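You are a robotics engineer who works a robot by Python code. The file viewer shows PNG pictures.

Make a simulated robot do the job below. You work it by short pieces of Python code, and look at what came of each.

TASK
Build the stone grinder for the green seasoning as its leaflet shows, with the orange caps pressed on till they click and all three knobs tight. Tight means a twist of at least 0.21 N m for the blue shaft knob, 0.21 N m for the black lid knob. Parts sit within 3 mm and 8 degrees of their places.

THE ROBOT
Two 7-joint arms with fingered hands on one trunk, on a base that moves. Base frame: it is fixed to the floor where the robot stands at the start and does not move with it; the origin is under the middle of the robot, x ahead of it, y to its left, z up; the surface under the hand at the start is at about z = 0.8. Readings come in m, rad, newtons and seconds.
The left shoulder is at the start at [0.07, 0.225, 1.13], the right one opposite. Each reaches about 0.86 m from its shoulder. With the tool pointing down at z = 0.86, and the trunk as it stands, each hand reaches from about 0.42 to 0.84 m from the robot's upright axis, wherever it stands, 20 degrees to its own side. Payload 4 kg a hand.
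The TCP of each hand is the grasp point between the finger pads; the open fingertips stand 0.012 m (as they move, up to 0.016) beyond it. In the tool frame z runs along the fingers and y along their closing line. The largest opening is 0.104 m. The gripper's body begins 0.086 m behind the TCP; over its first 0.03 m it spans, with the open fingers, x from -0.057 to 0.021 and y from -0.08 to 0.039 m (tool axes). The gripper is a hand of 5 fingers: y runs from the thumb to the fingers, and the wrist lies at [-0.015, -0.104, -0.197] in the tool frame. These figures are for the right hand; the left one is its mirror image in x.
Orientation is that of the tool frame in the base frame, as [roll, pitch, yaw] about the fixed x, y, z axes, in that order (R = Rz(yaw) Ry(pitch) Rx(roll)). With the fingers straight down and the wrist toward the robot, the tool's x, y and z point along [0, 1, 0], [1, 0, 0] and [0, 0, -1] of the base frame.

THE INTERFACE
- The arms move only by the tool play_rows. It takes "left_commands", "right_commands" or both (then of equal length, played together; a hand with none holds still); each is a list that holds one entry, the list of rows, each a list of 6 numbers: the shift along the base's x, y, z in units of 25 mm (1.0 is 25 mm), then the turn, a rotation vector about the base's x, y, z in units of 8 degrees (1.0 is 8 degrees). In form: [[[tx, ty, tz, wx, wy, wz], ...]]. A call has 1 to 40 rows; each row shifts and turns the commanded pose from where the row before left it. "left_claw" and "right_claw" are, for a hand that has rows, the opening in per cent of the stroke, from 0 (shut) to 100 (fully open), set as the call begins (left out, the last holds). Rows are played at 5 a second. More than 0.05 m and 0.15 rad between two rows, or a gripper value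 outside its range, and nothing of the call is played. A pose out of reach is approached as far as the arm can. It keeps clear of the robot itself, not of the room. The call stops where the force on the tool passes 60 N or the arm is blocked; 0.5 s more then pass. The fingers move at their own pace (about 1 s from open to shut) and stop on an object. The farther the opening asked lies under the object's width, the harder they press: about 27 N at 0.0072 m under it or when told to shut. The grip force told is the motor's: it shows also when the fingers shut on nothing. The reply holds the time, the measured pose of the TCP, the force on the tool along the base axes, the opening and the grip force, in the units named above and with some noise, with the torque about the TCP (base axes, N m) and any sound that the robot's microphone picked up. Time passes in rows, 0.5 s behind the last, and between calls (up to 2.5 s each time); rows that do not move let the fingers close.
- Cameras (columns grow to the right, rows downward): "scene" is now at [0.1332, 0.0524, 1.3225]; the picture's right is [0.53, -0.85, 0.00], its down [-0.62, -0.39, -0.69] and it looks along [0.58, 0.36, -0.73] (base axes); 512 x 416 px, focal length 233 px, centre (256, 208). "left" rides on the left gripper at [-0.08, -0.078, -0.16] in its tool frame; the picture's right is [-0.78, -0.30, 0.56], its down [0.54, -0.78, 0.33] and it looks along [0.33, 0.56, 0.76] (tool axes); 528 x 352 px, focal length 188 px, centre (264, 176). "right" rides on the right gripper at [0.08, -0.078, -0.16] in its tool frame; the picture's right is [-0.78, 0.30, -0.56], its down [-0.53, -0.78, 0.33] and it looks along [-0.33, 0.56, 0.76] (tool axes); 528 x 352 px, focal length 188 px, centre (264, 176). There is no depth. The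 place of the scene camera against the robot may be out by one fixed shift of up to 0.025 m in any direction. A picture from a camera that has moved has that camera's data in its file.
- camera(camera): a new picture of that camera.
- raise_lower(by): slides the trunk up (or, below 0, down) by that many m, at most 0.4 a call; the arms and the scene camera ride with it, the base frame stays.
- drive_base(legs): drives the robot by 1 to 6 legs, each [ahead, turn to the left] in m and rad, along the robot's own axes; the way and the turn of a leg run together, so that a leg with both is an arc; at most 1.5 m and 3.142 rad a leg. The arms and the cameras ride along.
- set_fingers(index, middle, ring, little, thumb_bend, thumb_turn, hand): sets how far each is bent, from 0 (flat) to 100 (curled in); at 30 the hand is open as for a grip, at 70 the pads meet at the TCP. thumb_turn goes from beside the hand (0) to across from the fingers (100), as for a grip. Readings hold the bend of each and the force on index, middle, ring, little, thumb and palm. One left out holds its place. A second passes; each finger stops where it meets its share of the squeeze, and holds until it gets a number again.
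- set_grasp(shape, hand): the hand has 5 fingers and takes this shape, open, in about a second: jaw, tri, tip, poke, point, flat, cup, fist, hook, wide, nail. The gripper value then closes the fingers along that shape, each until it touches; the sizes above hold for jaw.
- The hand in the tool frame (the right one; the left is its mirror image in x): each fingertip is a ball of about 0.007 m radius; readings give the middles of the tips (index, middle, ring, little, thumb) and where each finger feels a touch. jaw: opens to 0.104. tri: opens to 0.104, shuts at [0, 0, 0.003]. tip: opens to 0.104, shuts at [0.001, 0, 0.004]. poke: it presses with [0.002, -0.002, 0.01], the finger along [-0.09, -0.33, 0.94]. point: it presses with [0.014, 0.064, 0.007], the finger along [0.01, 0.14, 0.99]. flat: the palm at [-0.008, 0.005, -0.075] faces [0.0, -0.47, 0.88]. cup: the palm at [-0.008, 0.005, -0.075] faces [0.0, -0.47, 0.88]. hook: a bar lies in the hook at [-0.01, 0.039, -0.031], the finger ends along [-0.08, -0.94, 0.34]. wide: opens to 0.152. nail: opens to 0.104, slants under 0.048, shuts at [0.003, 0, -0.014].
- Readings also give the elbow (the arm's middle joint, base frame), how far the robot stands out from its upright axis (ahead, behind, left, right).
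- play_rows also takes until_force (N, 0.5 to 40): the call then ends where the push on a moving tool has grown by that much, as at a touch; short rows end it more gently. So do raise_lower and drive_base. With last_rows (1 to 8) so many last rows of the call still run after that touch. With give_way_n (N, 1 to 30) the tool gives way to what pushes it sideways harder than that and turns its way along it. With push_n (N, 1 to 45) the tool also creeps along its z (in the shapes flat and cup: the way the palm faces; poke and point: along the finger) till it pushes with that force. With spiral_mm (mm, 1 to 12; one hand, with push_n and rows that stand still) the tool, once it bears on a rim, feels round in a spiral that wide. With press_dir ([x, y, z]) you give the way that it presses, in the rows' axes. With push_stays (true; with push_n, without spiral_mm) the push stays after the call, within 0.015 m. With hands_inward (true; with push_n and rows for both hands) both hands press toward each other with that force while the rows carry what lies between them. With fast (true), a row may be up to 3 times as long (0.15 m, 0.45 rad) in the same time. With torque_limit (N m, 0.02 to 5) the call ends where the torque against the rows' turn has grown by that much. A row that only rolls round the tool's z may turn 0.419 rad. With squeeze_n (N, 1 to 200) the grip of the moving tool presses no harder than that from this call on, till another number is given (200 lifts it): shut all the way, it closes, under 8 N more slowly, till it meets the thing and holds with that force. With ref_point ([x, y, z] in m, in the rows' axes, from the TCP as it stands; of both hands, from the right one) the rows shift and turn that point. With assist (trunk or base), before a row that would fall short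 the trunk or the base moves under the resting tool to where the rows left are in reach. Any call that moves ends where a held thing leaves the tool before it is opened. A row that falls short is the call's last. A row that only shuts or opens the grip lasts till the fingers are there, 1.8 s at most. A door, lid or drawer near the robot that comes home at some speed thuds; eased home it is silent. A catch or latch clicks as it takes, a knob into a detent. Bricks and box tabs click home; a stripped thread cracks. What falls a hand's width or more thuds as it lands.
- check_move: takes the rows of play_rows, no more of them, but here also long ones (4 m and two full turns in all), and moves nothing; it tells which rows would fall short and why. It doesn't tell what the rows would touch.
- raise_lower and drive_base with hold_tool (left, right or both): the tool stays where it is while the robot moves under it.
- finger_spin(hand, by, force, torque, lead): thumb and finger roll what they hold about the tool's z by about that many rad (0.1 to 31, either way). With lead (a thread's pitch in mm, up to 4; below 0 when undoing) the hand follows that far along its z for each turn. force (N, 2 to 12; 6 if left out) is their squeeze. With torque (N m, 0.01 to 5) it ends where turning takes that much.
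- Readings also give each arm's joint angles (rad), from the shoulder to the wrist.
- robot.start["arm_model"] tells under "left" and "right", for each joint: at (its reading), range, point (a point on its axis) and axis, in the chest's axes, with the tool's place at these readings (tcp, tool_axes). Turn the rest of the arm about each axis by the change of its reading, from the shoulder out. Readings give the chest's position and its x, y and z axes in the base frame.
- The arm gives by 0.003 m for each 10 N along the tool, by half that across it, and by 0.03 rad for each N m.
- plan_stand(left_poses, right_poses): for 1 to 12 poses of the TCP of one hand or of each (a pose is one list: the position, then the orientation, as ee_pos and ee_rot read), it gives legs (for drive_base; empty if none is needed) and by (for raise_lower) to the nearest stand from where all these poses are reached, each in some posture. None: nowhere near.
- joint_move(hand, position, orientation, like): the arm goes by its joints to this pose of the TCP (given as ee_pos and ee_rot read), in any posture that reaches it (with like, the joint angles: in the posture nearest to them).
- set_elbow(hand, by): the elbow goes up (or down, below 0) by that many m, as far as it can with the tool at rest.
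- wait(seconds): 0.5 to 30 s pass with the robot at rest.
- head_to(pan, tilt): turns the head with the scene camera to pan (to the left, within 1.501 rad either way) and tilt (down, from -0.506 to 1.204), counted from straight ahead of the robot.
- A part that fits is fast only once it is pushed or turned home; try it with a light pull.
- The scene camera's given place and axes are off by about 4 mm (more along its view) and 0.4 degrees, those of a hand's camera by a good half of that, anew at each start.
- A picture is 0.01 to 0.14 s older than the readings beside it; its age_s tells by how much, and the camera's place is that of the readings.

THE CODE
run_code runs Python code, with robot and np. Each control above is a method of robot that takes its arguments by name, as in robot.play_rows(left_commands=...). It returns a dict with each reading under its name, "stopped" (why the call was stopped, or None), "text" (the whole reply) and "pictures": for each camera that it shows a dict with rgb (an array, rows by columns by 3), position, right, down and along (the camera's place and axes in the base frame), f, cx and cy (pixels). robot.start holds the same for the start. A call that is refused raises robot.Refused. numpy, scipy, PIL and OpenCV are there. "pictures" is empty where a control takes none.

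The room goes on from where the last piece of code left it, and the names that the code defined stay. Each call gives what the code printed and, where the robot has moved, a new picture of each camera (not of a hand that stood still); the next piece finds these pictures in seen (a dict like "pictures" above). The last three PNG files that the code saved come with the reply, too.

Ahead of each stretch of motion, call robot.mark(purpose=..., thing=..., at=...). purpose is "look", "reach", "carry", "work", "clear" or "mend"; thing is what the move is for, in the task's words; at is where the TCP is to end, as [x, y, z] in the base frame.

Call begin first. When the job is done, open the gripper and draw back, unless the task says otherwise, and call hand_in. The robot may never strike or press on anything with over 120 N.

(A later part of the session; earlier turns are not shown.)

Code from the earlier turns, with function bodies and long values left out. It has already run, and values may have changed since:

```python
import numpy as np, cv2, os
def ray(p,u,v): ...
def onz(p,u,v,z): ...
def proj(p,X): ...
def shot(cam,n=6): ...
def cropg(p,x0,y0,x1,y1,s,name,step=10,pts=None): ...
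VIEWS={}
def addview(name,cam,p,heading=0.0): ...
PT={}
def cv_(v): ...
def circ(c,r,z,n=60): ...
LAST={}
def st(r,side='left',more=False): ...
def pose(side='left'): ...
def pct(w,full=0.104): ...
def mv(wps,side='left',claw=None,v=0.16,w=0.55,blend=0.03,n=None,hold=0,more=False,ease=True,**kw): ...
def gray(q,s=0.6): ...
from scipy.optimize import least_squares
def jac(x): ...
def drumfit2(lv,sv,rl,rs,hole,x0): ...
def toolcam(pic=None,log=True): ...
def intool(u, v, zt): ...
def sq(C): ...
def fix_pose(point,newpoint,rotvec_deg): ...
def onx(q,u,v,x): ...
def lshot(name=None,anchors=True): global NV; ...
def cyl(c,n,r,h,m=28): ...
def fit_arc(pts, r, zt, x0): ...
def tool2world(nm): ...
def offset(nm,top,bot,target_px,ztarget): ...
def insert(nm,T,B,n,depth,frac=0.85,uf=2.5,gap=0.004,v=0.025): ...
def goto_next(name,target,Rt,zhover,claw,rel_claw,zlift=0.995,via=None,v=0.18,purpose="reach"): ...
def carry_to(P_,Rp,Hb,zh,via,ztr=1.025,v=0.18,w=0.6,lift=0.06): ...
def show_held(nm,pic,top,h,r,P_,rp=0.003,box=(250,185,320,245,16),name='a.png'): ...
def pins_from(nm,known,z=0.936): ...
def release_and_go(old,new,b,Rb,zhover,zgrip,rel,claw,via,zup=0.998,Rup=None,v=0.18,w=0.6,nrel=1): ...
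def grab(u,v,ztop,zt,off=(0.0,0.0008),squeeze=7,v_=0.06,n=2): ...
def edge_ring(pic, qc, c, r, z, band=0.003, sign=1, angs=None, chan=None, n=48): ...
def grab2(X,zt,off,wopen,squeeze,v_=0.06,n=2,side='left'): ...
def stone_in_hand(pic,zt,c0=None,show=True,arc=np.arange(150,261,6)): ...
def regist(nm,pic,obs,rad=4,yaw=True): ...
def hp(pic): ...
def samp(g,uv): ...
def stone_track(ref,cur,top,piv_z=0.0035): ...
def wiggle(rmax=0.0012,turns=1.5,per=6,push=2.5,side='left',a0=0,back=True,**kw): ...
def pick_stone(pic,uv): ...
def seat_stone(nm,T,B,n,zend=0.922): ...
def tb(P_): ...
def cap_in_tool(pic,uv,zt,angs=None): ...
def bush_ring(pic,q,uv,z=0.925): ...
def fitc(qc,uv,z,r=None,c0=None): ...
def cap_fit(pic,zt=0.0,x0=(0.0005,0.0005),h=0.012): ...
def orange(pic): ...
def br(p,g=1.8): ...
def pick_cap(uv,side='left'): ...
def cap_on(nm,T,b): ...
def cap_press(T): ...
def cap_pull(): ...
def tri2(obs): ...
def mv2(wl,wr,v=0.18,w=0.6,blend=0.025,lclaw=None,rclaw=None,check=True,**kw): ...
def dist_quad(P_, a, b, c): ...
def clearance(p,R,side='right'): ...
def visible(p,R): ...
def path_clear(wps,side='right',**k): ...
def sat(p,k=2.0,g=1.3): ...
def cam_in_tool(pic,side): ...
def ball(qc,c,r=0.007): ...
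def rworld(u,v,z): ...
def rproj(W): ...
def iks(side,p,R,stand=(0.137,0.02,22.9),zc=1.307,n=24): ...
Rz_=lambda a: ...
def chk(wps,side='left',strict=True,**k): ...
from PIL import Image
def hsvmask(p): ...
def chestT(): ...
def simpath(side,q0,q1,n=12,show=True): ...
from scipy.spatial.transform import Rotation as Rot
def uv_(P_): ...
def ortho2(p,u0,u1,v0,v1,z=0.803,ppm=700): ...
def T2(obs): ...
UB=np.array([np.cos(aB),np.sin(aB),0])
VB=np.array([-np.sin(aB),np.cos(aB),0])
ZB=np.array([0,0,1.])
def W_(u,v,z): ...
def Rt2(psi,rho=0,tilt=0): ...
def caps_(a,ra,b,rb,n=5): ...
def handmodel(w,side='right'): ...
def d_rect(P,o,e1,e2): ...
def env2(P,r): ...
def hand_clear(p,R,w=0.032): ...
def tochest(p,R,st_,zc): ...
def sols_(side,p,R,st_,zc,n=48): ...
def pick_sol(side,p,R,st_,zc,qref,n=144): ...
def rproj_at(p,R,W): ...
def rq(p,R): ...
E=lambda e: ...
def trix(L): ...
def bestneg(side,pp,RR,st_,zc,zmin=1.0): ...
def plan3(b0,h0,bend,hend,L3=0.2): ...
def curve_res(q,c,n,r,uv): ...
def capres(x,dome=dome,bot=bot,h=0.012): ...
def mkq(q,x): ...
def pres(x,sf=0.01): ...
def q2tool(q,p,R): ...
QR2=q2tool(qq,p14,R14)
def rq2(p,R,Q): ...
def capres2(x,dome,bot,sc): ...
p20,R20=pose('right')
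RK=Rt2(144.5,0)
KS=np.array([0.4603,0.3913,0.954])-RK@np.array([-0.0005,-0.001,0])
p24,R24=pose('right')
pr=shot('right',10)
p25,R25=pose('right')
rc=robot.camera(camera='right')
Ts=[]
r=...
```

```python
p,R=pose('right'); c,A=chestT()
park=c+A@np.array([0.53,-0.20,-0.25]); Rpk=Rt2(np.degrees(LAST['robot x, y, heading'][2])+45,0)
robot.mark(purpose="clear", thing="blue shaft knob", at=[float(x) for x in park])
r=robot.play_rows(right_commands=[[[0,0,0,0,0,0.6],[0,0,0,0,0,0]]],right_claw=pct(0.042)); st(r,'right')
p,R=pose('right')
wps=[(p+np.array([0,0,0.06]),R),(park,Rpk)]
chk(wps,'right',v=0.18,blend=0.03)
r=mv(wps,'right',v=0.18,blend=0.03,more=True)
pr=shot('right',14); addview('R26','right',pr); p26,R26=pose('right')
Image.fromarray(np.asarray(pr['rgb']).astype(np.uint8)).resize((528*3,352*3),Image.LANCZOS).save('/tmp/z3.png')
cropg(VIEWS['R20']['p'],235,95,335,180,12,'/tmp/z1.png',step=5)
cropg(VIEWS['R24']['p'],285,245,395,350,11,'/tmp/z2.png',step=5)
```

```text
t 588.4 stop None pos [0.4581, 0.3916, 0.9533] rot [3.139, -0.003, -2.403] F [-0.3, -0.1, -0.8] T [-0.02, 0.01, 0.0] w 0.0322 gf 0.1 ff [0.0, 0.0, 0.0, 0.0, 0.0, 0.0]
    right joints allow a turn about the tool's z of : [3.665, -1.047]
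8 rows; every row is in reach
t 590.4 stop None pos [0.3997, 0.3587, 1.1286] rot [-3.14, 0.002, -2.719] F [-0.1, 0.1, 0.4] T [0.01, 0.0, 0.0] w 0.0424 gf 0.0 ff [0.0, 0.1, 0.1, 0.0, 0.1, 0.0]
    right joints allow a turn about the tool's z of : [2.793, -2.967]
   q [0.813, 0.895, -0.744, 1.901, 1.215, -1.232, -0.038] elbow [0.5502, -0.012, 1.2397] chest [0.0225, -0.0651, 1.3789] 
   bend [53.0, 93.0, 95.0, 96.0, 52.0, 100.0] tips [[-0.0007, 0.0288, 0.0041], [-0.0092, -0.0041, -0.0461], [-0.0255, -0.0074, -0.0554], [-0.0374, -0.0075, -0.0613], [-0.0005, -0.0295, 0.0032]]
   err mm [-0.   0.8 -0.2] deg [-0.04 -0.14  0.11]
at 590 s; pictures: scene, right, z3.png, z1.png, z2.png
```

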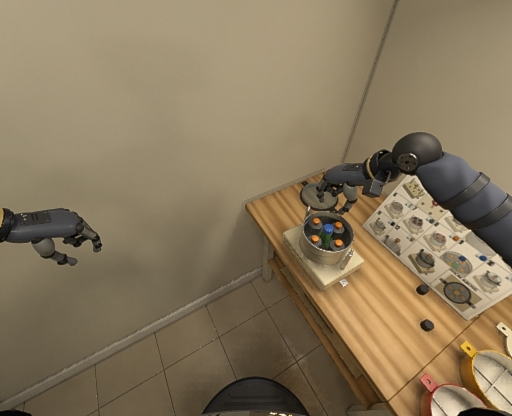

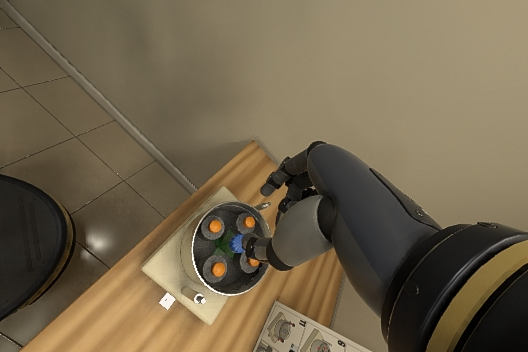

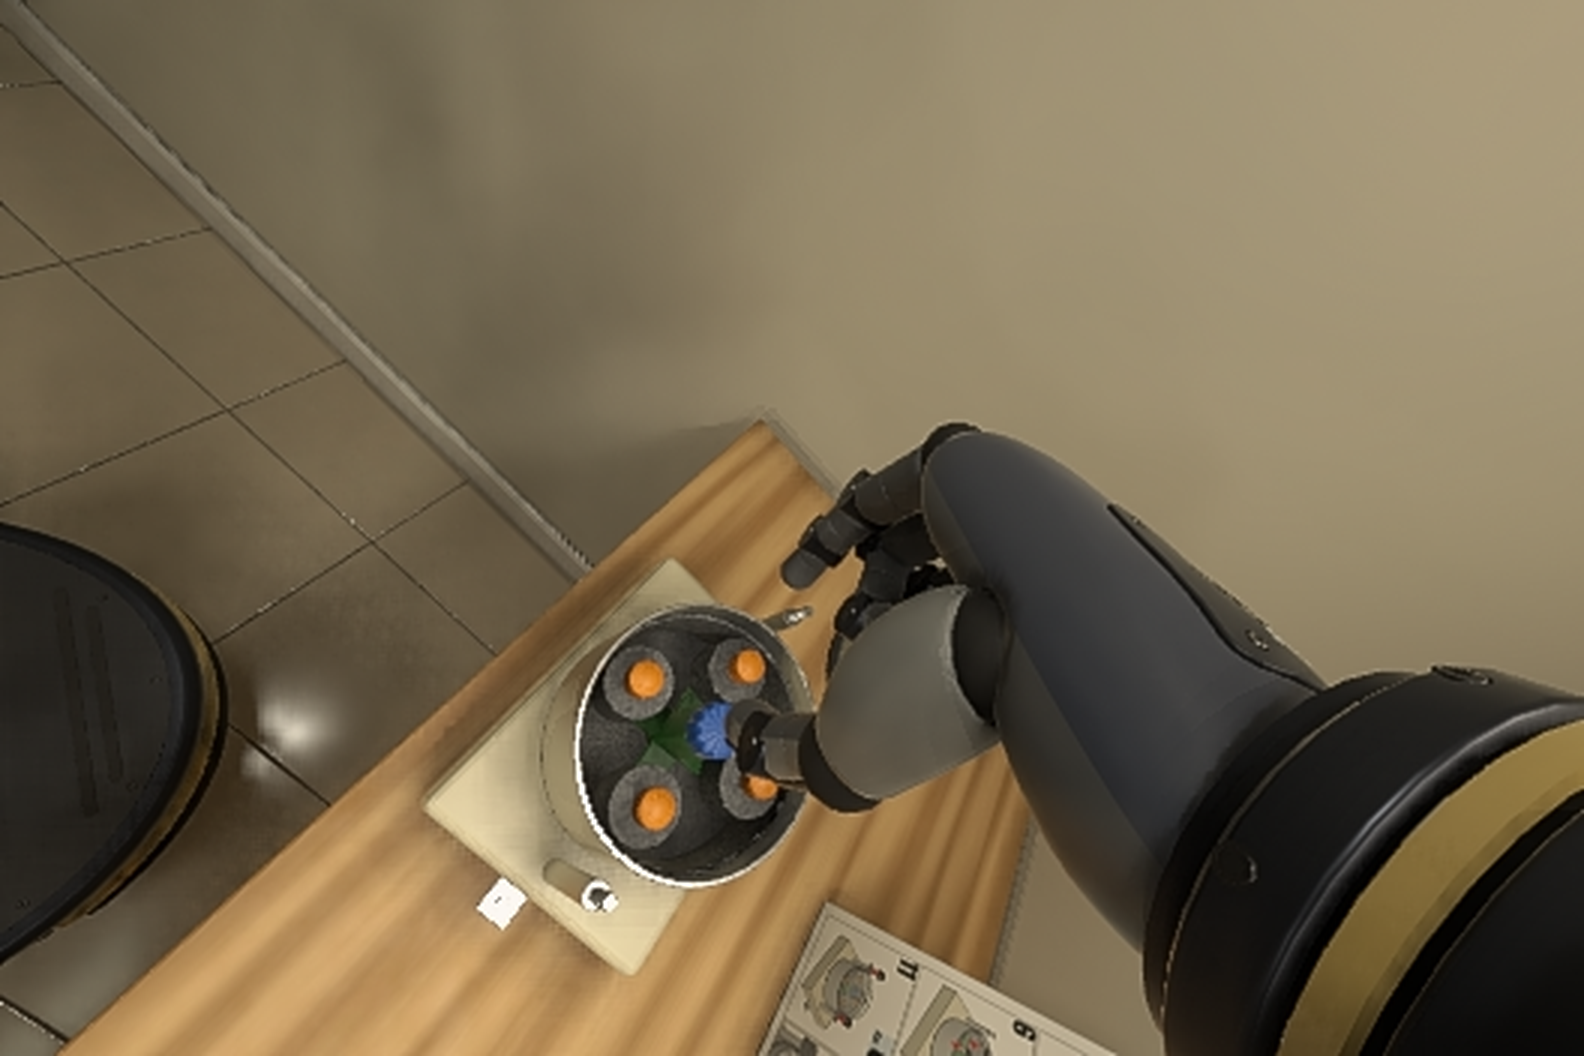

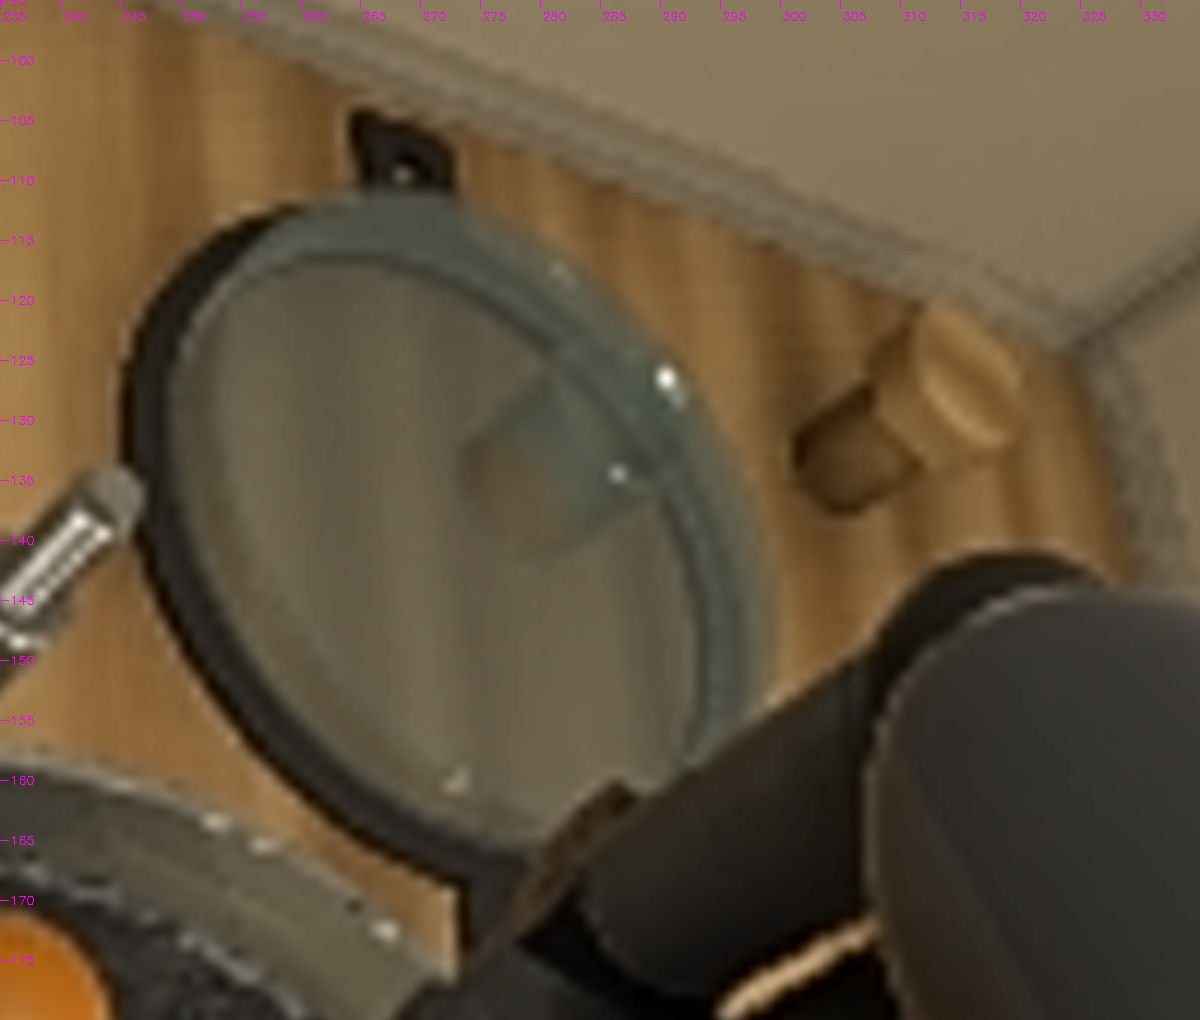

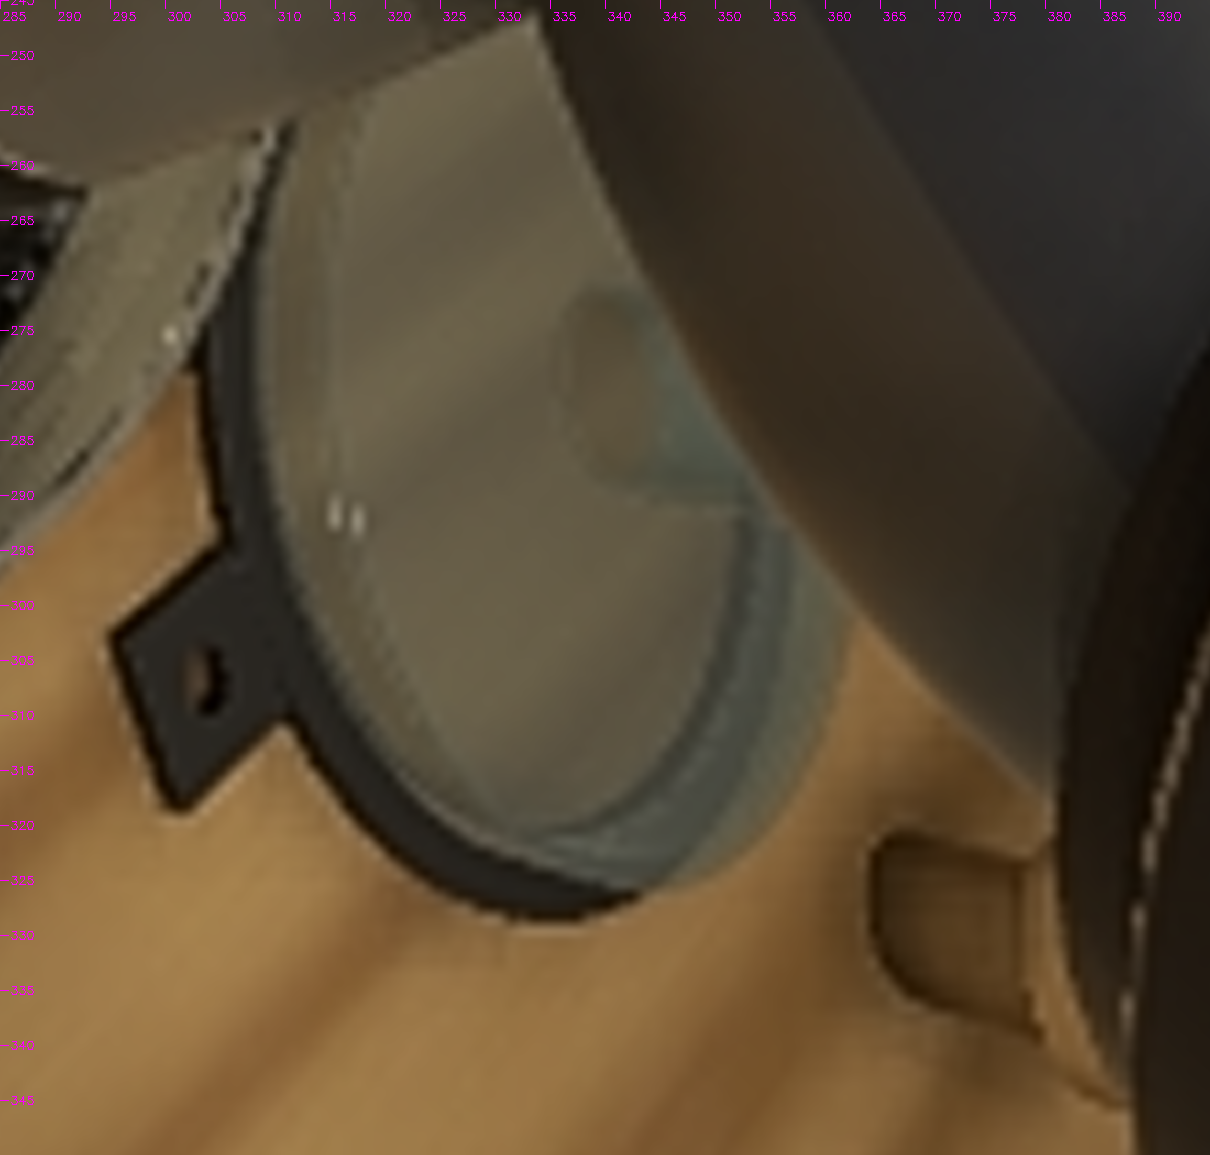

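```python
q20=rq2(p20,R20,QR2); q24=rq2(p24,R24,QR2)
P20=lambda L:np.array(L,float)/12+[235,95]; P24=lambda L:np.array(L,float)/11+[285,245]
rb20=P20([(122,420),(135,520),(165,605),(235,720),(320,812),(400,868)]); rt20=P20([(150,305),(200,240),(270,205)])
gt20=P20([(400,190),(480,215),(580,280),(680,390),(750,510),(778,620),(770,690)])
rb24=P24([(195,400),(205,500),(320,770),(380,852),(460,908),(550,925)]); gt24=P24([(700,875),(770,825),(820,740),(845,650)])
def f(x):
    cx,cy,r,rg,zg,dx,dy=x
    return np.r_[curve_res(q20,np.array([cx,cy,0.8]),ZB,r,rb20),curve_res(q20,np.array([cx,cy,0.805]),ZB,r,rt20),curve_res(q20,np.array([cx,cy,zg]),ZB,rg,gt20),
                 curve_res(q24,np.array([cx+dx,cy+dy,0.8]),ZB,r,rb24),curve_res(q24,np.array([cx+dx,cy+dy,zg]),ZB,rg,gt24),dx/0.003,dy/0.003]
s=least_squares(f,[0.615,0.646,0.084,0.078,0.825,0,0],x_scale=1e-3); print(np.round(s.x,4),np.round(s.fun,1))
LC=s.x[:2]
def z_on_axis(q,u,v,c):
    o,d=ray(q,u,v); t=((np.array(c)-o[:2])@d[:2])/(d[:2]@d[:2]); P_=o+t*d; return np.round(P_,4)
print('chimney base',z_on_axis(q20,*P20([(515,495)])[0],LC),z_on_axis(q24,*P24([(612,390)])[0],LC+s.x[5:7]))
print('chimney top?',z_on_axis(q20,*P20([(615,420)])[0],LC))
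print('earL',onz(q20,*P20([(403,170)])[0],0.803),'earR',onz(q24,*P24([(205,682)])[0],0.805))
print('ear corners',[onz(q24,*w,0.8) for w in P24([(108,640),(170,812)])])
print('stopper bottom',onz(q20,*P20([(840,462)])[0],0.8)); sb=onz(q20,*P20([(840,462)])[0],0.8); print('top',z_on_axis(q20,*P20([(968,377)])[0],sb[:2]))
# best earlier left-camera views of the lid
cand=[]
for nm,V in VIEWS.items():
    if V['cam']!='left': continue
    p_=V['p']; d=np.array([0.615,0.646,0.84])-np.array(p_['position']); z=d@np.array(p_['along'])
    if z>0.05:
        u,v=proj(p_,np.array([0.615,0.646,0.84]))[:2]
        if 10<u<518 and 10<v<342: cand.append((round(z,3),nm,round(u),round(v)))
print(sorted(cand)[:25])
```

```text
[0.6132 0.6437 0.0883 0.0788 0.8204 0.0079 0.0025] [ 0.1 -0.1 -0.3 -0.4 -0.3 -0.2  0.5  0.2 -0.2  0.  -0.6 -1.2 -1.4 -1.  -0.6 -0.9  0.8  0.8 -0.7 -0.2 -0.1  0.   0.1  1.   1.3  1.2  2.6  0.8]
chimney base [0.6112 0.6455 0.8206] [0.6199 0.6466 0.8222]
chimney top? [0.6118 0.6449 0.8542]
earL [0.593 0.741 0.803] earR [0.6334 0.5423 0.805 ]
ear corners [array([0.6221, 0.5277, 0.8   ]), array([0.6501, 0.5325, 0.8   ])]
stopper bottom [0.7377 0.7188 0.8   ]
top [0.7383 0.7182 0.8446]
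[(np.float64(0.236), 'l16', 231, 83), (np.float64(0.236), 'l17', 231, 83), (np.float64(0.254), 'l15', 238, 87), (np.float64(0.259), 'l13', 240, 87), (np.float64(0.276), 'l14', 249, 98), (np.float64(0.292), 'l9', 253, 81), (np.float64(0.293), 'l12', 257, 103), (np.float64(0.306), 'l18', 270, 108), (np.float64(0.309), 'L27', 130, 299), (np.float64(0.313), 'l10', 262, 92), (np.float64(0.334), 'l11', 271, 96), (np.float64(0.349), 'l21', 164, 176), (np.float64(0.381), 'l8', 286, 124), (np.float64(0.398), 'L32', 144, 133), (np.float64(0.399), 'L31', 144, 134), (np.float64(0.402), 'l31', 228, 267), (np.float64(0.417), 'L2', 96, 234), (np.float64(0.422), 'L26', 201, 181), (np.float64(0.43), 'L42', 82, 267), (np.float64(0.433), 'L44', 204, 185), (np.float64(0.435), 'L46', 205, 184), (np.float64(0.436), 'L7', 205, 192), (np.float64(0.437), 'l20', 201, 176), (np.float64(0.44), 'L1', 112, 234), (np.float64(0.441), 'l24', 56, 242)]
at 590 s; pictures: none, as the robot has not moved
```

```python
def contrast(p,box,s,name,pts=None,q=None):
    a=np.asarray(p['rgb']).astype(float); x0,y0,x1,y1=box; sub=a[y0:y1,x0:x1]
    lo_,hi_=np.percentile(sub,2),np.percentile(sub,98)
    pb=dict(p); pb['rgb']=((a-lo_)/(hi_-lo_)*255).clip(0,255).astype(np.uint8)
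    cropg(pb,x0,y0,x1,y1,s,name,step=10,pts=pts)
contrast(VIEWS['l16']['p'],(150,30,320,170),8,'/tmp/z1.png')
contrast(VIEWS['L27']['p'],(50,220,220,352),8,'/tmp/z2.png')
contrast(VIEWS['l21']['p'],(110,110,230,240),9,'/tmp/z3.png')
```

```text
at 590 s; pictures: z1.png, z2.png, z3.png
```

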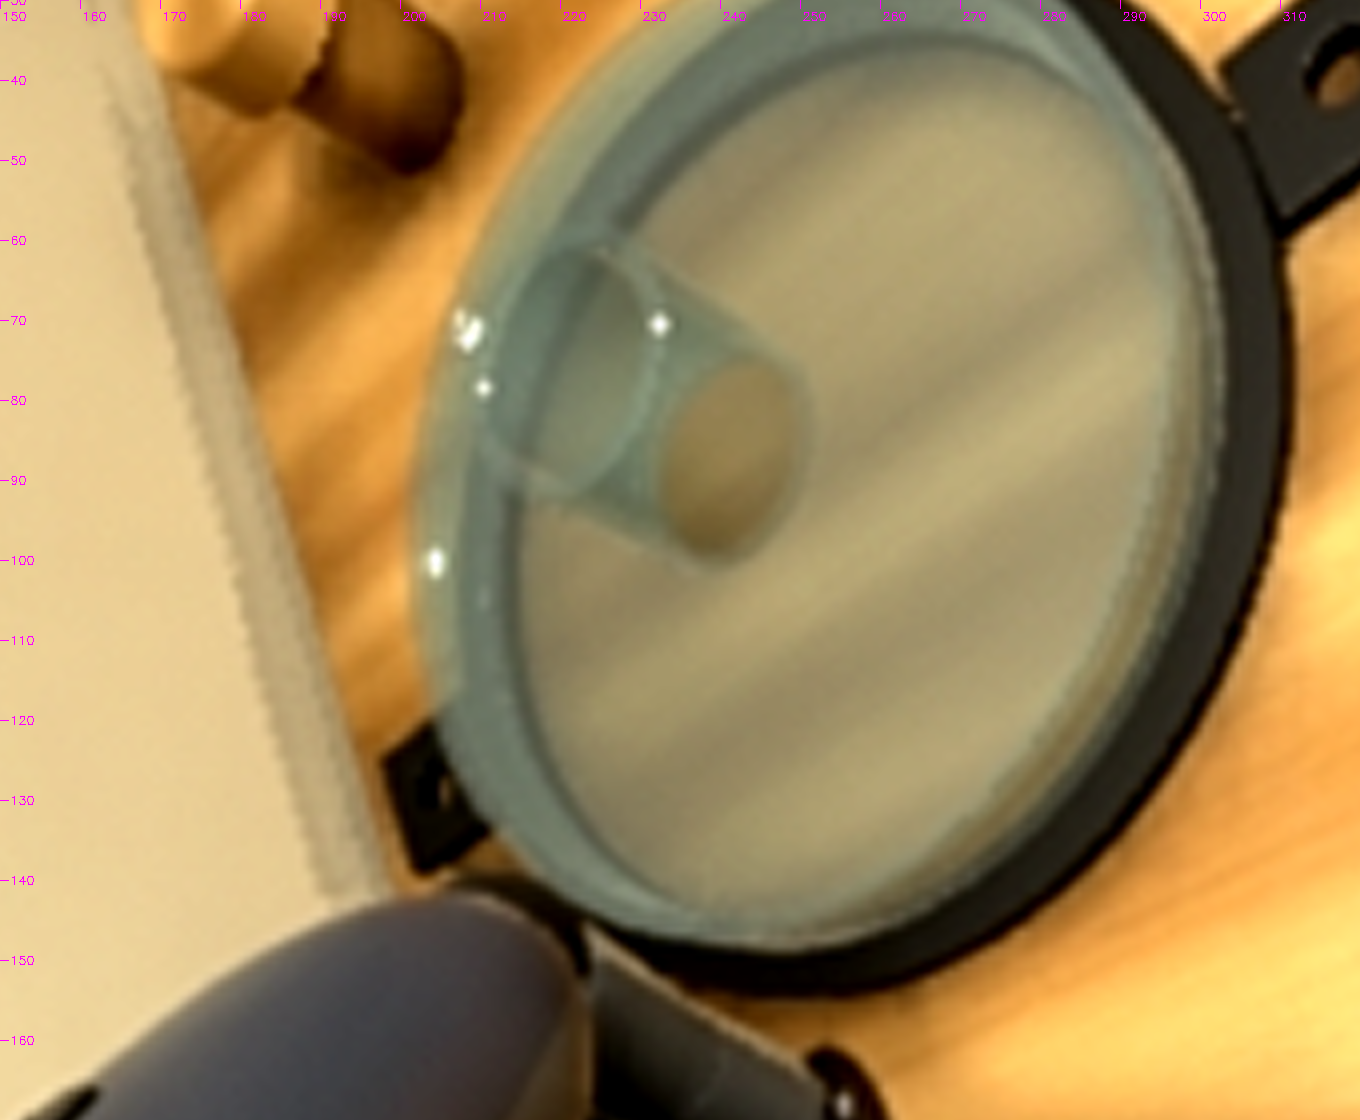

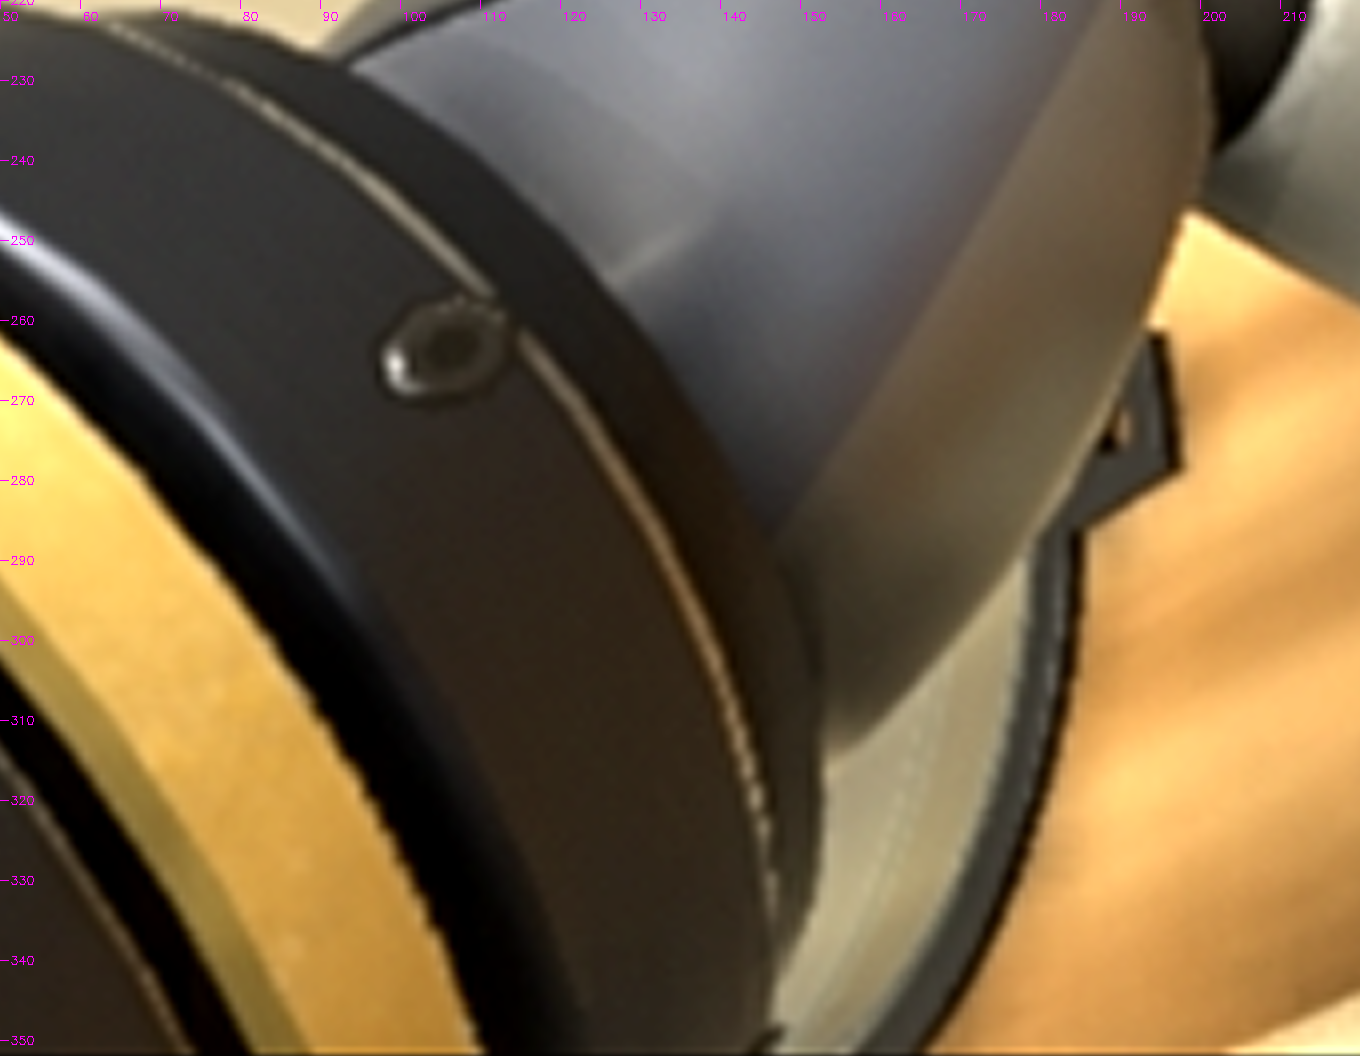

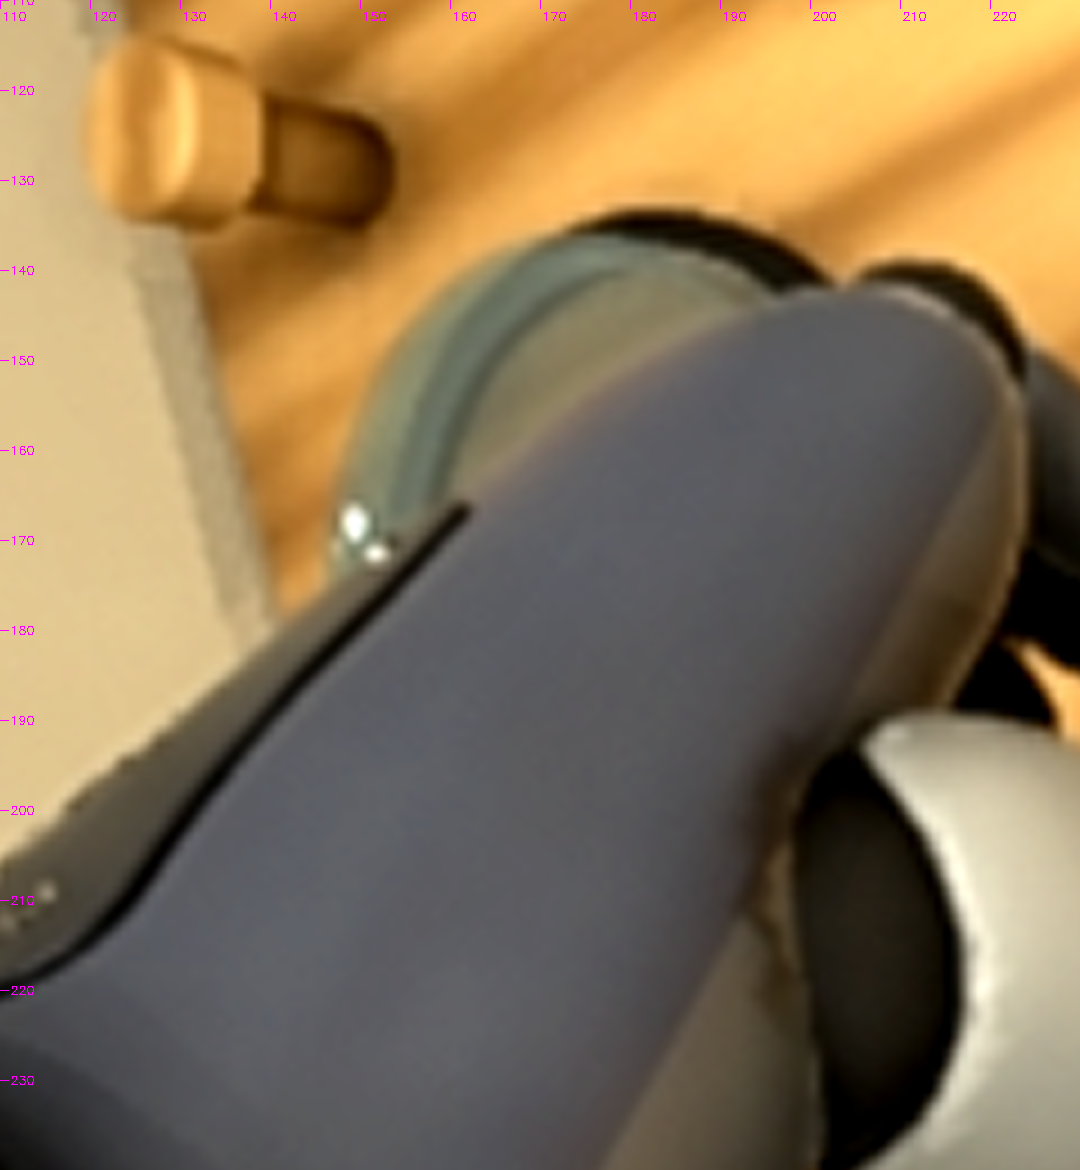

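```python
q16=cv_('l16'); P16=lambda L:np.array(L,float)/8+[150,30]
rb=P16([(1095,10),(1180,95),(1283,260),(1297,380),(1280,530),(1225,680),(1140,810),(1030,915),(920,975),(800,1000),(680,985),(590,935)])
gt=P16([(680,10),(560,120),(470,270),(425,400),(410,530),(420,650),(450,745)])
cb_in=P16([(745,357),(790,385),(797,440),(770,510),(715,553),(672,530),(657,480),(680,405)])
ct_in=P16([(590,250),(630,275),(648,350),(625,440),(570,487),(505,460),(490,400),(525,300)])
ct_out=P16([(600,228),(665,350),(570,510),(475,410)])
def f(x):
    cx,cy,r,rg,zg,ri,zb,zt,ro=x
    C=lambda z:np.array([cx,cy,z])
    return np.r_[curve_res(q16,C(0.8),ZB,r,rb),curve_res(q16,C(zg),ZB,rg,gt),curve_res(q16,C(zb),ZB,ri,cb_in),curve_res(q16,C(zt),ZB,ri,ct_in),curve_res(q16,C(zt),ZB,ro,ct_out)]
s=least_squares(f,[0.615,0.646,0.086,0.079,0.822,0.015,0.82,0.85,0.018],x_scale=1e-3); print(np.round(s.x,4),np.round(s.fun,1))
print('earR',onz(q16,*P16([(1340,60)])[0],0.805),'earL',onz(q16,*P16([(435,790)])[0],0.805))
q21=cv_('l21'); P21=lambda L:np.array(L,float)/9+[110,110]
sb=P21([(355,113),(385,135),(396,170),(385,205),(350,229)]); stp=P21([(145,38),(108,70),(88,135),(100,195),(140,220),(180,190),(195,130),(183,70)]); sh_=P21([(240,65),(265,130),(250,200),(210,232)])
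def f(x):
    cx,cy,r0,r1,zt,zh=x; C=lambda z:np.array([cx,cy,z])
    return np.r_[curve_res(q21,C(0.8),ZB,r0,sb),curve_res(q21,C(zt),ZB,r1,stp),curve_res(q21,C(zh),ZB,r1,sh_)]
s2=least_squares(f,[0.735,0.713,0.014,0.019,0.85,0.83],x_scale=1e-3); print('stopper',np.round(s2.x,4),np.round(s2.fun,1))
```

```text
[0.61   0.6445 0.0852 0.0732 0.8268 0.0154 0.825  0.8595 0.0191] [-0.6 -2.3  0.7  0.8  0.7  0.3 -0.2 -0.5 -0.6 -0.3  1.   2.1 -0.4 -0.2 -0.1  0.3  0.2  0.2  0.2  0.6  0.6 -0.3 -1.1 -0.9 -1.1 -0.7 -0.6  1.   0.5  0.   0.5
  0.4  0.1  0.2 -0.2  0.3 -0.4  0.  -0.1]
earR [0.6264 0.5441 0.805 ] earL [0.5957 0.7445 0.805 ]
stopper [0.7392 0.7197 0.0145 0.0202 0.8489 0.834 ] [ 0.3 -0.1  0.3 -0.1 -0.3 -0.1 -0.3  0.2  0.3 -0.   0.2  0.1 -0.2 -0.   0.  -0.   0. ]
at 590 s; pictures: none, as the robot has not moved
```

```python
LID=np.array([0.612,0.6445]); STP=np.array([0.739,0.718])
postL=PT['postL']
def segd(P_,a,b): t=np.clip((P_-a)@(b-a)/((b-a)@(b-a)),0,1); return np.linalg.norm(P_-a-t*(b-a))
def armclear(side,p,R,e,st_,zc):
    w=p+R@np.array([0.015 if side=='left' else -0.015,-0.104,-0.197])
    Ah=Rot.from_euler('z',st_[2],degrees=True).as_matrix(); sh=np.array([st_[0],st_[1],zc])+Ah@np.array([0.07,0.225 if side=='left' else -0.225,0])
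    pts=[postL,PT['postR']]+list(circ(PT['shaft'][:2],0.085,0.97,12))
    return min(min(segd(P_,e,w),segd(P_,sh,e)) for P_ in pts)-0.055, 0.69-max(e@VB+0.06,w@VB+0.05)
def table_(side,p,R,st_,zc,show=4):
    S=[s for s in sols_(side,p,R,st_,zc,n=48) if s[1][5]<0 and s[0]>0.12]
    out=[]
    for s in S:
        a,b=armclear(side,p,R,s[2],st_,zc)
        if a>0.02 and b>0.02 and s[2][2]<zc+0.05: out.append((round(float(s[0]),2),np.round(s[1],2).tolist(),round(float(s[2][2]),2),round(a,2),round(b,2)))
    out.sort(key=lambda x:-x[0]); return out[:show]
for (u,v,h) in [(0.135,0.022,12),(0.135,0.03,3)]:
    b=W_(u,v,0); s_=(b[0],b[1],h+8.2)
    for psi in [-15,5,25]:
        for zc in [1.22,1.28,1.34]:
            print((u,v,h),psi,zc,'pick',table_('left',np.r_[LID,0.848],Rt2(psi+8.2),s_,zc,1))
        for zc in [1.28,1.36,1.43]:
            print('                 place',zc,table_('left',np.array([0.458,0.389,1.03]),Rt2(psi+8.2),s_,zc,1))
```

```text
(0.135, 0.022, 12) -15 1.22 pick [(0.95, [0.81, 0.73, -0.59, 0.98, 1.25, -1.02, -0.6], 1.06, np.float64(0.1), np.float64(0.05))]
(0.135, 0.022, 12) -15 1.28 pick [(0.77, [0.71, 0.38, 0.14, 0.81, 0.69, -1.16, -0.93], 1.06, np.float64(0.07), np.float64(0.05))]
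(0.135, 0.022, 12) -15 1.34 pick [(0.47, [1.16, 0.17, 2.03, 0.5, -0.93, -0.93, -1.65], 1.2, np.float64(0.11), np.float64(0.05))]
                 place 1.28 [(0.15, [0.23, 0.45, -0.02, 2.36, 0.71, -1.82, 0.04], 1.0, np.float64(0.13), np.float64(0.22))]
                 place 1.36 [(0.24, [0.03, 0.08, 0.14, 2.27, 0.42, -1.73, -0.4], 1.03, np.float64(0.15), np.float64(0.28))]
                 place 1.43 [(0.37, [-0.09, 0.07, 0.13, 2.14, 0.41, -1.49, -0.48], 1.1, np.float64(0.18), np.float64(0.28))]
(0.135, 0.022, 12) 5 1.22 pick [(1.13, [0.82, 0.83, -0.81, 1.16, 1.05, -0.87, 0.04], 1.07, np.float64(0.1), np.float64(0.08))]
(0.135, 0.022, 12) 5 1.28 pick [(0.98, [0.64, 0.61, -0.41, 1.01, 0.83, -0.9, -0.19], 1.07, np.float64(0.08), np.float64(0.08))]
(0.135, 0.022, 12) 5 1.34 pick [(0.76, [0.62, 0.36, 0.03, 0.79, 0.58, -0.87, -0.52], 1.1, np.float64(0.07), np.float64(0.08))]
                 place 1.28 []
                 place 1.36 [(0.18, [0.01, -0.21, 0.17, 2.33, 0.01, -1.7, -0.36], 1.04, np.float64(0.16), np.float64(0.31))]
                 place 1.43 [(0.32, [-0.14, 0.02, 0.04, 2.2, 0.12, -1.41, -0.13], 1.1, np.float64(0.19), np.float64(0.31))]
(0.135, 0.022, 12) 25 1.22 pick [(1.18, [1.08, 0.91, -1.32, 1.25, 0.88, -0.83, 0.79], 1.12, np.float64(0.09), np.float64(0.09))]
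(0.135, 0.022, 12) 25 1.28 pick [(1.08, [0.68, 0.68, -0.66, 1.12, 0.6, -0.89, 0.5], 1.09, np.float64(0.07), np.float64(0.12))]
(0.135, 0.022, 12) 25 1.34 pick [(0.88, [0.61, 0.51, -0.45, 0.92, 0.47, -0.78, 0.32], 1.11, np.float64(0.07), np.float64(0.12))]
                 place 1.28 []
                 place 1.36 [(0.17, [-0.03, -0.15, -0.01, 2.34, -0.26, -1.66, 0.07], 1.03, np.float64(0.16), np.float64(0.35))]
                 place 1.43 [(0.31, [-0.16, -0.03, -0.06, 2.21, -0.2, -1.43, 0.23], 1.1, np.float64(0.19), np.float64(0.35))]
(0.135, 0.03, 3) -15 1.22 pick [(1.14, [0.67, 1.06, -0.72, 1.17, 1.48, -0.84, -0.48], 1.09, np.float64(0.13), np.float64(0.05))]
(0.135, 0.03, 3) -15 1.28 pick [(0.99, [0.47, 0.76, -0.19, 1.03, 1.15, -0.99, -0.68], 1.07, np.float64(0.1), np.float64(0.05))]
(0.135, 0.03, 3) -15 1.34 pick [(0.78, [0.54, 0.41, 0.43, 0.81, 0.66, -1.11, -1.06], 1.09, np.float64(0.08), np.float64(0.05))]
                 place 1.28 []
                 place 1.36 [(0.13, [0.03, -0.19, 0.49, 2.38, 0.29, -1.85, -0.7], 1.04, np.float64(0.14), np.float64(0.28))]
                 place 1.43 [(0.27, [-0.16, -0.1, 0.4, 2.24, 0.39, -1.54, -0.64], 1.1, np.float64(0.18), np.float64(0.28))]
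(0.135, 0.03, 3) 5 1.22 pick [(1.18, [0.66, 1.11, -0.81, 1.33, 1.12, -0.77, 0.19], 1.1, np.float64(0.11), np.float64(0.08))]
(0.135, 0.03, 3) 5 1.28 pick [(1.16, [0.42, 0.86, -0.37, 1.2, 0.93, -0.83, -0.03], 1.09, np.float64(0.09), np.float64(0.08))]
(0.135, 0.03, 3) 5 1.34 pick [(0.98, [0.39, 0.61, -0.08, 1.01, 0.78, -0.83, -0.3], 1.1, np.float64(0.08), np.float64(0.08))]
                 place 1.28 []
                 place 1.36 []
                 place 1.43 [(0.22, [-0.22, -0.16, 0.3, 2.29, 0.11, -1.42, -0.31], 1.11, np.float64(0.19), np.float64(0.31))]
(0.135, 0.03, 3) 25 1.22 pick [(1.1, [0.78, 1.12, -1.0, 1.42, 0.81, -0.87, 0.83], 1.12, np.float64(0.09), np.float64(0.08))]
(0.135, 0.03, 3) 25 1.28 pick [(1.22, [0.72, 1.04, -1.04, 1.29, 0.75, -0.74, 0.86], 1.15, np.float64(0.09), np.float64(0.09))]
(0.135, 0.03, 3) 25 1.34 pick [(1.08, [0.38, 0.69, -0.3, 1.11, 0.49, -0.81, 0.43], 1.11, np.float64(0.07), np.float64(0.12))]
                 place 1.28 []
                 place 1.36 []
                 place 1.43 [(0.21, [-0.26, -0.09, 0.12, 2.3, -0.19, -1.4, 0.19], 1.11, np.float64(0.19), np.float64(0.35))]
at 590 s; pictures: none, as the robot has not moved
```

```python
BK1=np.array([0.695,0.142]); BK2=np.array([0.620,0.060])
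for (u,v,h) in [(0.135,0.003,0),(0.135,0.012,5)]:
    b=W_(u,v,0); s_=(b[0],b[1],h+8.2); print('=====',u,v,h)
    for zc in [1.3,1.35]: print('lid pick',zc,table_('left',np.r_[LID,0.848],Rt2(-12+8.2),s_,zc,1))
    for zc in [1.36,1.43]:
        for z in [1.04,0.993]: print('lid place',zc,z,table_('left',np.array([0.458,0.389,z]),Rt2(-12+8.2),s_,zc,1))
    for zc in [1.15,1.2,1.25]: print('stopper',zc,table_('left',np.r_[STP,0.845],Rt2(25+8.2),s_,zc,1))
    for zc in [1.3,1.43]: print('stopper place',zc,table_('left',np.array([0.458,0.389,1.06]),Rt2(-60),s_,zc,1))
    for zc in [1.36,1.43]:
        print('L bk1',zc,bestneg('left',np.r_[BK1,0.818],Rt2(-20),s_,zc),'L postL',bestneg('left',np.r_[postL[:2],0.97],Rt2(-30),s_,zc),bestneg('left',np.r_[postL[:2],0.97],Rt2(-70),s_,zc))
        print('R bk1',zc,bestneg('right',np.r_[BK1,0.818],Rt2(35),s_,zc),'R bk2',bestneg('right',np.r_[BK2,0.818],Rt2(40),s_,zc))
        print('R postR',bestneg('right',np.r_[PT['postR'][:2],0.97],Rt2(75),s_,zc),'R postL',bestneg('right',np.r_[postL[:2],0.97],Rt2(85),s_,zc),bestneg('right',np.r_[postL[:2],0.97],Rt2(50),s_,zc))
```

```text
===== 0.135 0.003 0
lid pick 1.3 [(0.89, [0.44, 0.6, 0.27, 0.92, 0.87, -1.11, -0.87], 1.07, np.float64(0.07), np.float64(0.05))]
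lid pick 1.35 [(0.68, [1.03, 0.3, 1.85, 0.71, -0.56, -1.09, -1.69], 1.19, np.float64(0.1), np.float64(0.05))]
lid place 1.36 1.04 []
lid place 1.36 0.993 [(0.2, [-0.07, -0.14, 0.6, 2.31, 0.39, -1.71, -0.7], 1.03, np.float64(0.13), np.float64(0.28))]
lid place 1.43 1.04 [(0.25, [-0.11, -0.15, 0.59, 2.26, 0.4, -1.62, -0.71], 1.1, np.float64(0.18), np.float64(0.28))]
lid place 1.43 0.993 [(0.37, [-0.29, 0.04, 0.43, 2.15, 0.5, -1.34, -0.54], 1.11, np.float64(0.16), np.float64(0.28))]
stopper 1.15 [(0.15, [1.45, 0.51, 2.41, 0.18, -2.13, -0.71, -0.32], 1.1, np.float64(0.07), np.float64(0.07))]
stopper 1.2 []
stopper 1.25 []
stopper place 1.3 [(0.37, [-0.06, 1.02, 0.27, 2.14, 1.63, -1.54, -0.71], 1.13, np.float64(0.2), np.float64(0.12))]
stopper place 1.43 [(0.52, [-0.19, 0.82, 0.15, 1.99, 1.39, -1.4, -0.97], 1.21, np.float64(0.23), np.float64(0.16))]
L bk1 1.36 (0.74, [0.86, 0.34, -1.53, 1.17, 0.52, -0.6, 0.77]) L postL (0.61, [-0.33, 0.65, 0.49, 1.9, 1.21, -1.36, -0.83]) (0.81, [-0.2, 1.23, -0.07, 1.65, 1.87, -1.2, -1.47])
R bk1 1.36 (0.54, [0.85, 0.13, -1.5, 1.02, 0.45, -0.67, 0.84]) R bk2 (0.86, [0.77, 0.46, -1.56, 1.49, 0.3, -0.72, 0.94])
R postR (0.38, [0.91, -0.03, -1.51, 1.58, 0.63, -1.05, 0.46]) R postL None None
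L bk1 1.43 (0.59, [0.77, 0.19, -1.53, 0.83, 0.53, -0.4, 0.69]) L postL (0.77, [-0.34, 0.63, 0.37, 1.74, 1.2, -1.18, -0.95]) (0.91, [-0.04, 1.17, -0.35, 1.49, 1.87, -1.1, -1.6])
R bk1 1.43 (0.37, [0.76, -0.04, -1.49, 0.61, 0.46, -0.42, 0.73]) R bk2 (0.76, [0.68, 0.36, -1.56, 1.21, 0.21, -0.54, 0.96])
R postR (0.36, [0.78, -0.04, -1.54, 1.43, 0.55, -0.91, 0.39]) R postL None None
===== 0.135 0.012 5
lid pick 1.3 [(0.85, [0.57, 0.46, 0.32, 0.88, 0.69, -1.15, -0.92], 1.06, np.float64(0.06), np.float64(0.05))]
lid pick 1.35 [(0.62, [1.08, 0.22, 1.88, 0.65, -0.65, -1.02, -1.67], 1.19, np.float64(0.1), np.float64(0.05))]
lid place 1.36 1.04 [(0.15, [0.03, -0.08, 0.42, 2.36, 0.35, -1.85, -0.56], 1.03, np.float64(0.14), np.float64(0.28))]
lid place 1.36 0.993 [(0.23, [-0.07, -0.09, 0.41, 2.28, 0.36, -1.66, -0.6], 1.03, np.float64(0.14), np.float64(0.28))]
lid place 1.43 1.04 [(0.28, [-0.12, -0.09, 0.4, 2.23, 0.37, -1.58, -0.62], 1.1, np.float64(0.19), np.float64(0.28))]
lid place 1.43 0.993 [(0.39, [-0.22, 0.01, 0.32, 2.12, 0.42, -1.37, -0.55], 1.1, np.float64(0.16), np.float64(0.28))]
stopper 1.15 []
stopper 1.2 []
stopper 1.25 []
stopper place 1.3 [(0.41, [0.22, 0.96, -0.01, 2.11, 1.57, -1.56, -0.67], 1.12, np.float64(0.2), np.float64(0.11))]
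stopper place 1.43 [(0.55, [-0.0, 0.77, -0.03, 1.96, 1.33, -1.44, -0.94], 1.19, np.float64(0.22), np.float64(0.16))]
L bk1 1.36 (0.6, [0.86, 0.19, -1.51, 1.05, 0.57, -0.6, 0.65]) L postL (0.62, [-0.23, 0.75, 0.26, 1.89, 1.22, -1.27, -0.75]) (0.88, [0.35, 1.28, -0.7, 1.63, 1.94, -1.11, -1.46])
R bk1 1.36 (0.68, [0.85, 0.28, -1.53, 1.15, 0.41, -0.69, 0.95]) R bk2 (0.94, [0.76, 0.59, -1.57, 1.57, 0.24, -0.72, 1.05])
R postR (0.5, [0.93, 0.09, -1.52, 1.69, 0.61, -1.06, 0.56]) R postL None None
L bk1 1.43 (0.43, [0.77, 0.03, -1.5, 0.65, 0.66, -0.37, 0.46]) L postL (0.78, [-0.2, 0.6, 0.24, 1.73, 1.13, -1.23, -0.93]) (0.92, [0.4, 1.18, -0.87, 1.47, 1.95, -1.02, -1.59])
R bk1 1.43 (0.54, [0.76, 0.14, -1.52, 0.81, 0.37, -0.48, 0.92]) R bk2 (0.88, [0.66, 0.48, -1.57, 1.3, 0.14, -0.56, 1.09])
R postR (0.48, [0.81, 0.08, -1.55, 1.53, 0.52, -0.92, 0.5]) R postL None None
at 590 s; pictures: none, as the robot has not moved
```

```python
x0,y0,h0=LAST['robot x, y, heading']; b0=np.array([x0,y0,0]); u0=b0@UB
hrel0=np.degrees(h0)-8.2; hrel1=8
dth=np.radians(hrel1-hrel0); mid=np.radians((hrel0+hrel1)/2)
chord=(0.125-u0)/np.cos(mid); L=chord/np.sinc(dth/2/np.pi); print(L,dth,uv_(b0+chord*(np.cos(mid)*UB+np.sin(mid)*VB)))
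robot.mark(purpose="reach", thing="glass lid", at=[0.612,0.6445,0.848])
r=robot.drive_base(legs=[[float(L),float(dth)]]); st(r,'left'); print(r['robot x, y, heading'],uv_(r['robot x, y, heading']),r['left_elbow'],r['right_elbow'],r['right_ee_pos'])
assert r['stopped'] is None
r=robot.raise_lower(by=-0.08); st(r,'left')
RL=Rt2(0)
wps=[(np.array([0.545,0.585,1.02]),Rt2(-10)),(np.r_[LID,0.93],RL),(np.r_[LID,0.895],RL)]
chk(wps,'left',v=0.16,blend=0.03)
r=mv(wps,'left',claw=pct(0.056),v=0.16,blend=0.03,more=True)
nmL,pl=lshot(); pL1,RL1=pose('left')
Image.fromarray(np.asarray(pl['rgb']).astype(np.uint8)).resize((528*3,352*3),Image.LANCZOS).save('/tmp/z3.png')
```

```text
0.14286793922177438 -0.9232566611769186 [0.125 0.008]
t 593.6 stop None pos [0.3966, 0.4841, 1.129] rot [3.136, 0.009, 0.987] F [0.0, 0.4, 0.6] T [-0.02, 0.0, 0.01] w 0.0325 gf 0.0 ff [0.0, 0.1, 0.1, 0.1, 0.1, 0.0]
[0.1267, 0.0286, 0.284] [0.129 0.01 ] [0.0205, 0.575, 1.4148] [0.4829, -0.3577, 1.2404] [0.6893, -0.013, 1.1297]
t 595.1 stop None pos [0.3955, 0.4838, 1.0495] rot [3.136, 0.009, 0.987] F [0.5, 0.2, 0.5] T [0.01, 0.01, -0.02] w 0.0325 gf 0.0 ff [0.1, 0.0, 0.0, 0.0, 0.1, 0.1]
13 rows; every row is in reach
t 598.3 stop None pos [0.6141, 0.644, 0.894] rot [3.142, 0.005, 1.571] F [-0.2, 0.5, 0.9] T [0.0, 0.01, -0.01] w 0.055 gf 0.0 ff [0.0, 0.0, 0.1, 0.1, 0.0, 0.0]
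    left joints allow a turn about the tool's z of : [0.524, -2.094]
   q [0.867, 0.883, -0.949, 0.944, 1.48, -0.759, -0.463] elbow [0.2285, 0.5494, 1.162] chest [0.1229, 0.0284, 1.2971] 
   bend [48.0, 93.0, 95.0, 96.0, 49.0, 100.0] tips [[0.0005, 0.035, 0.0039], [0.0095, -0.0042, -0.0462], [0.0248, -0.007, -0.0549], [0.0359, -0.0086, -0.0619], [0.0, -0.0359, 0.0036]]
   err mm [ 2.1 -0.5 -1. ] deg [-0.29  0.02  0.01]
at 598 s; pictures: scene, right, left, z3.png
```

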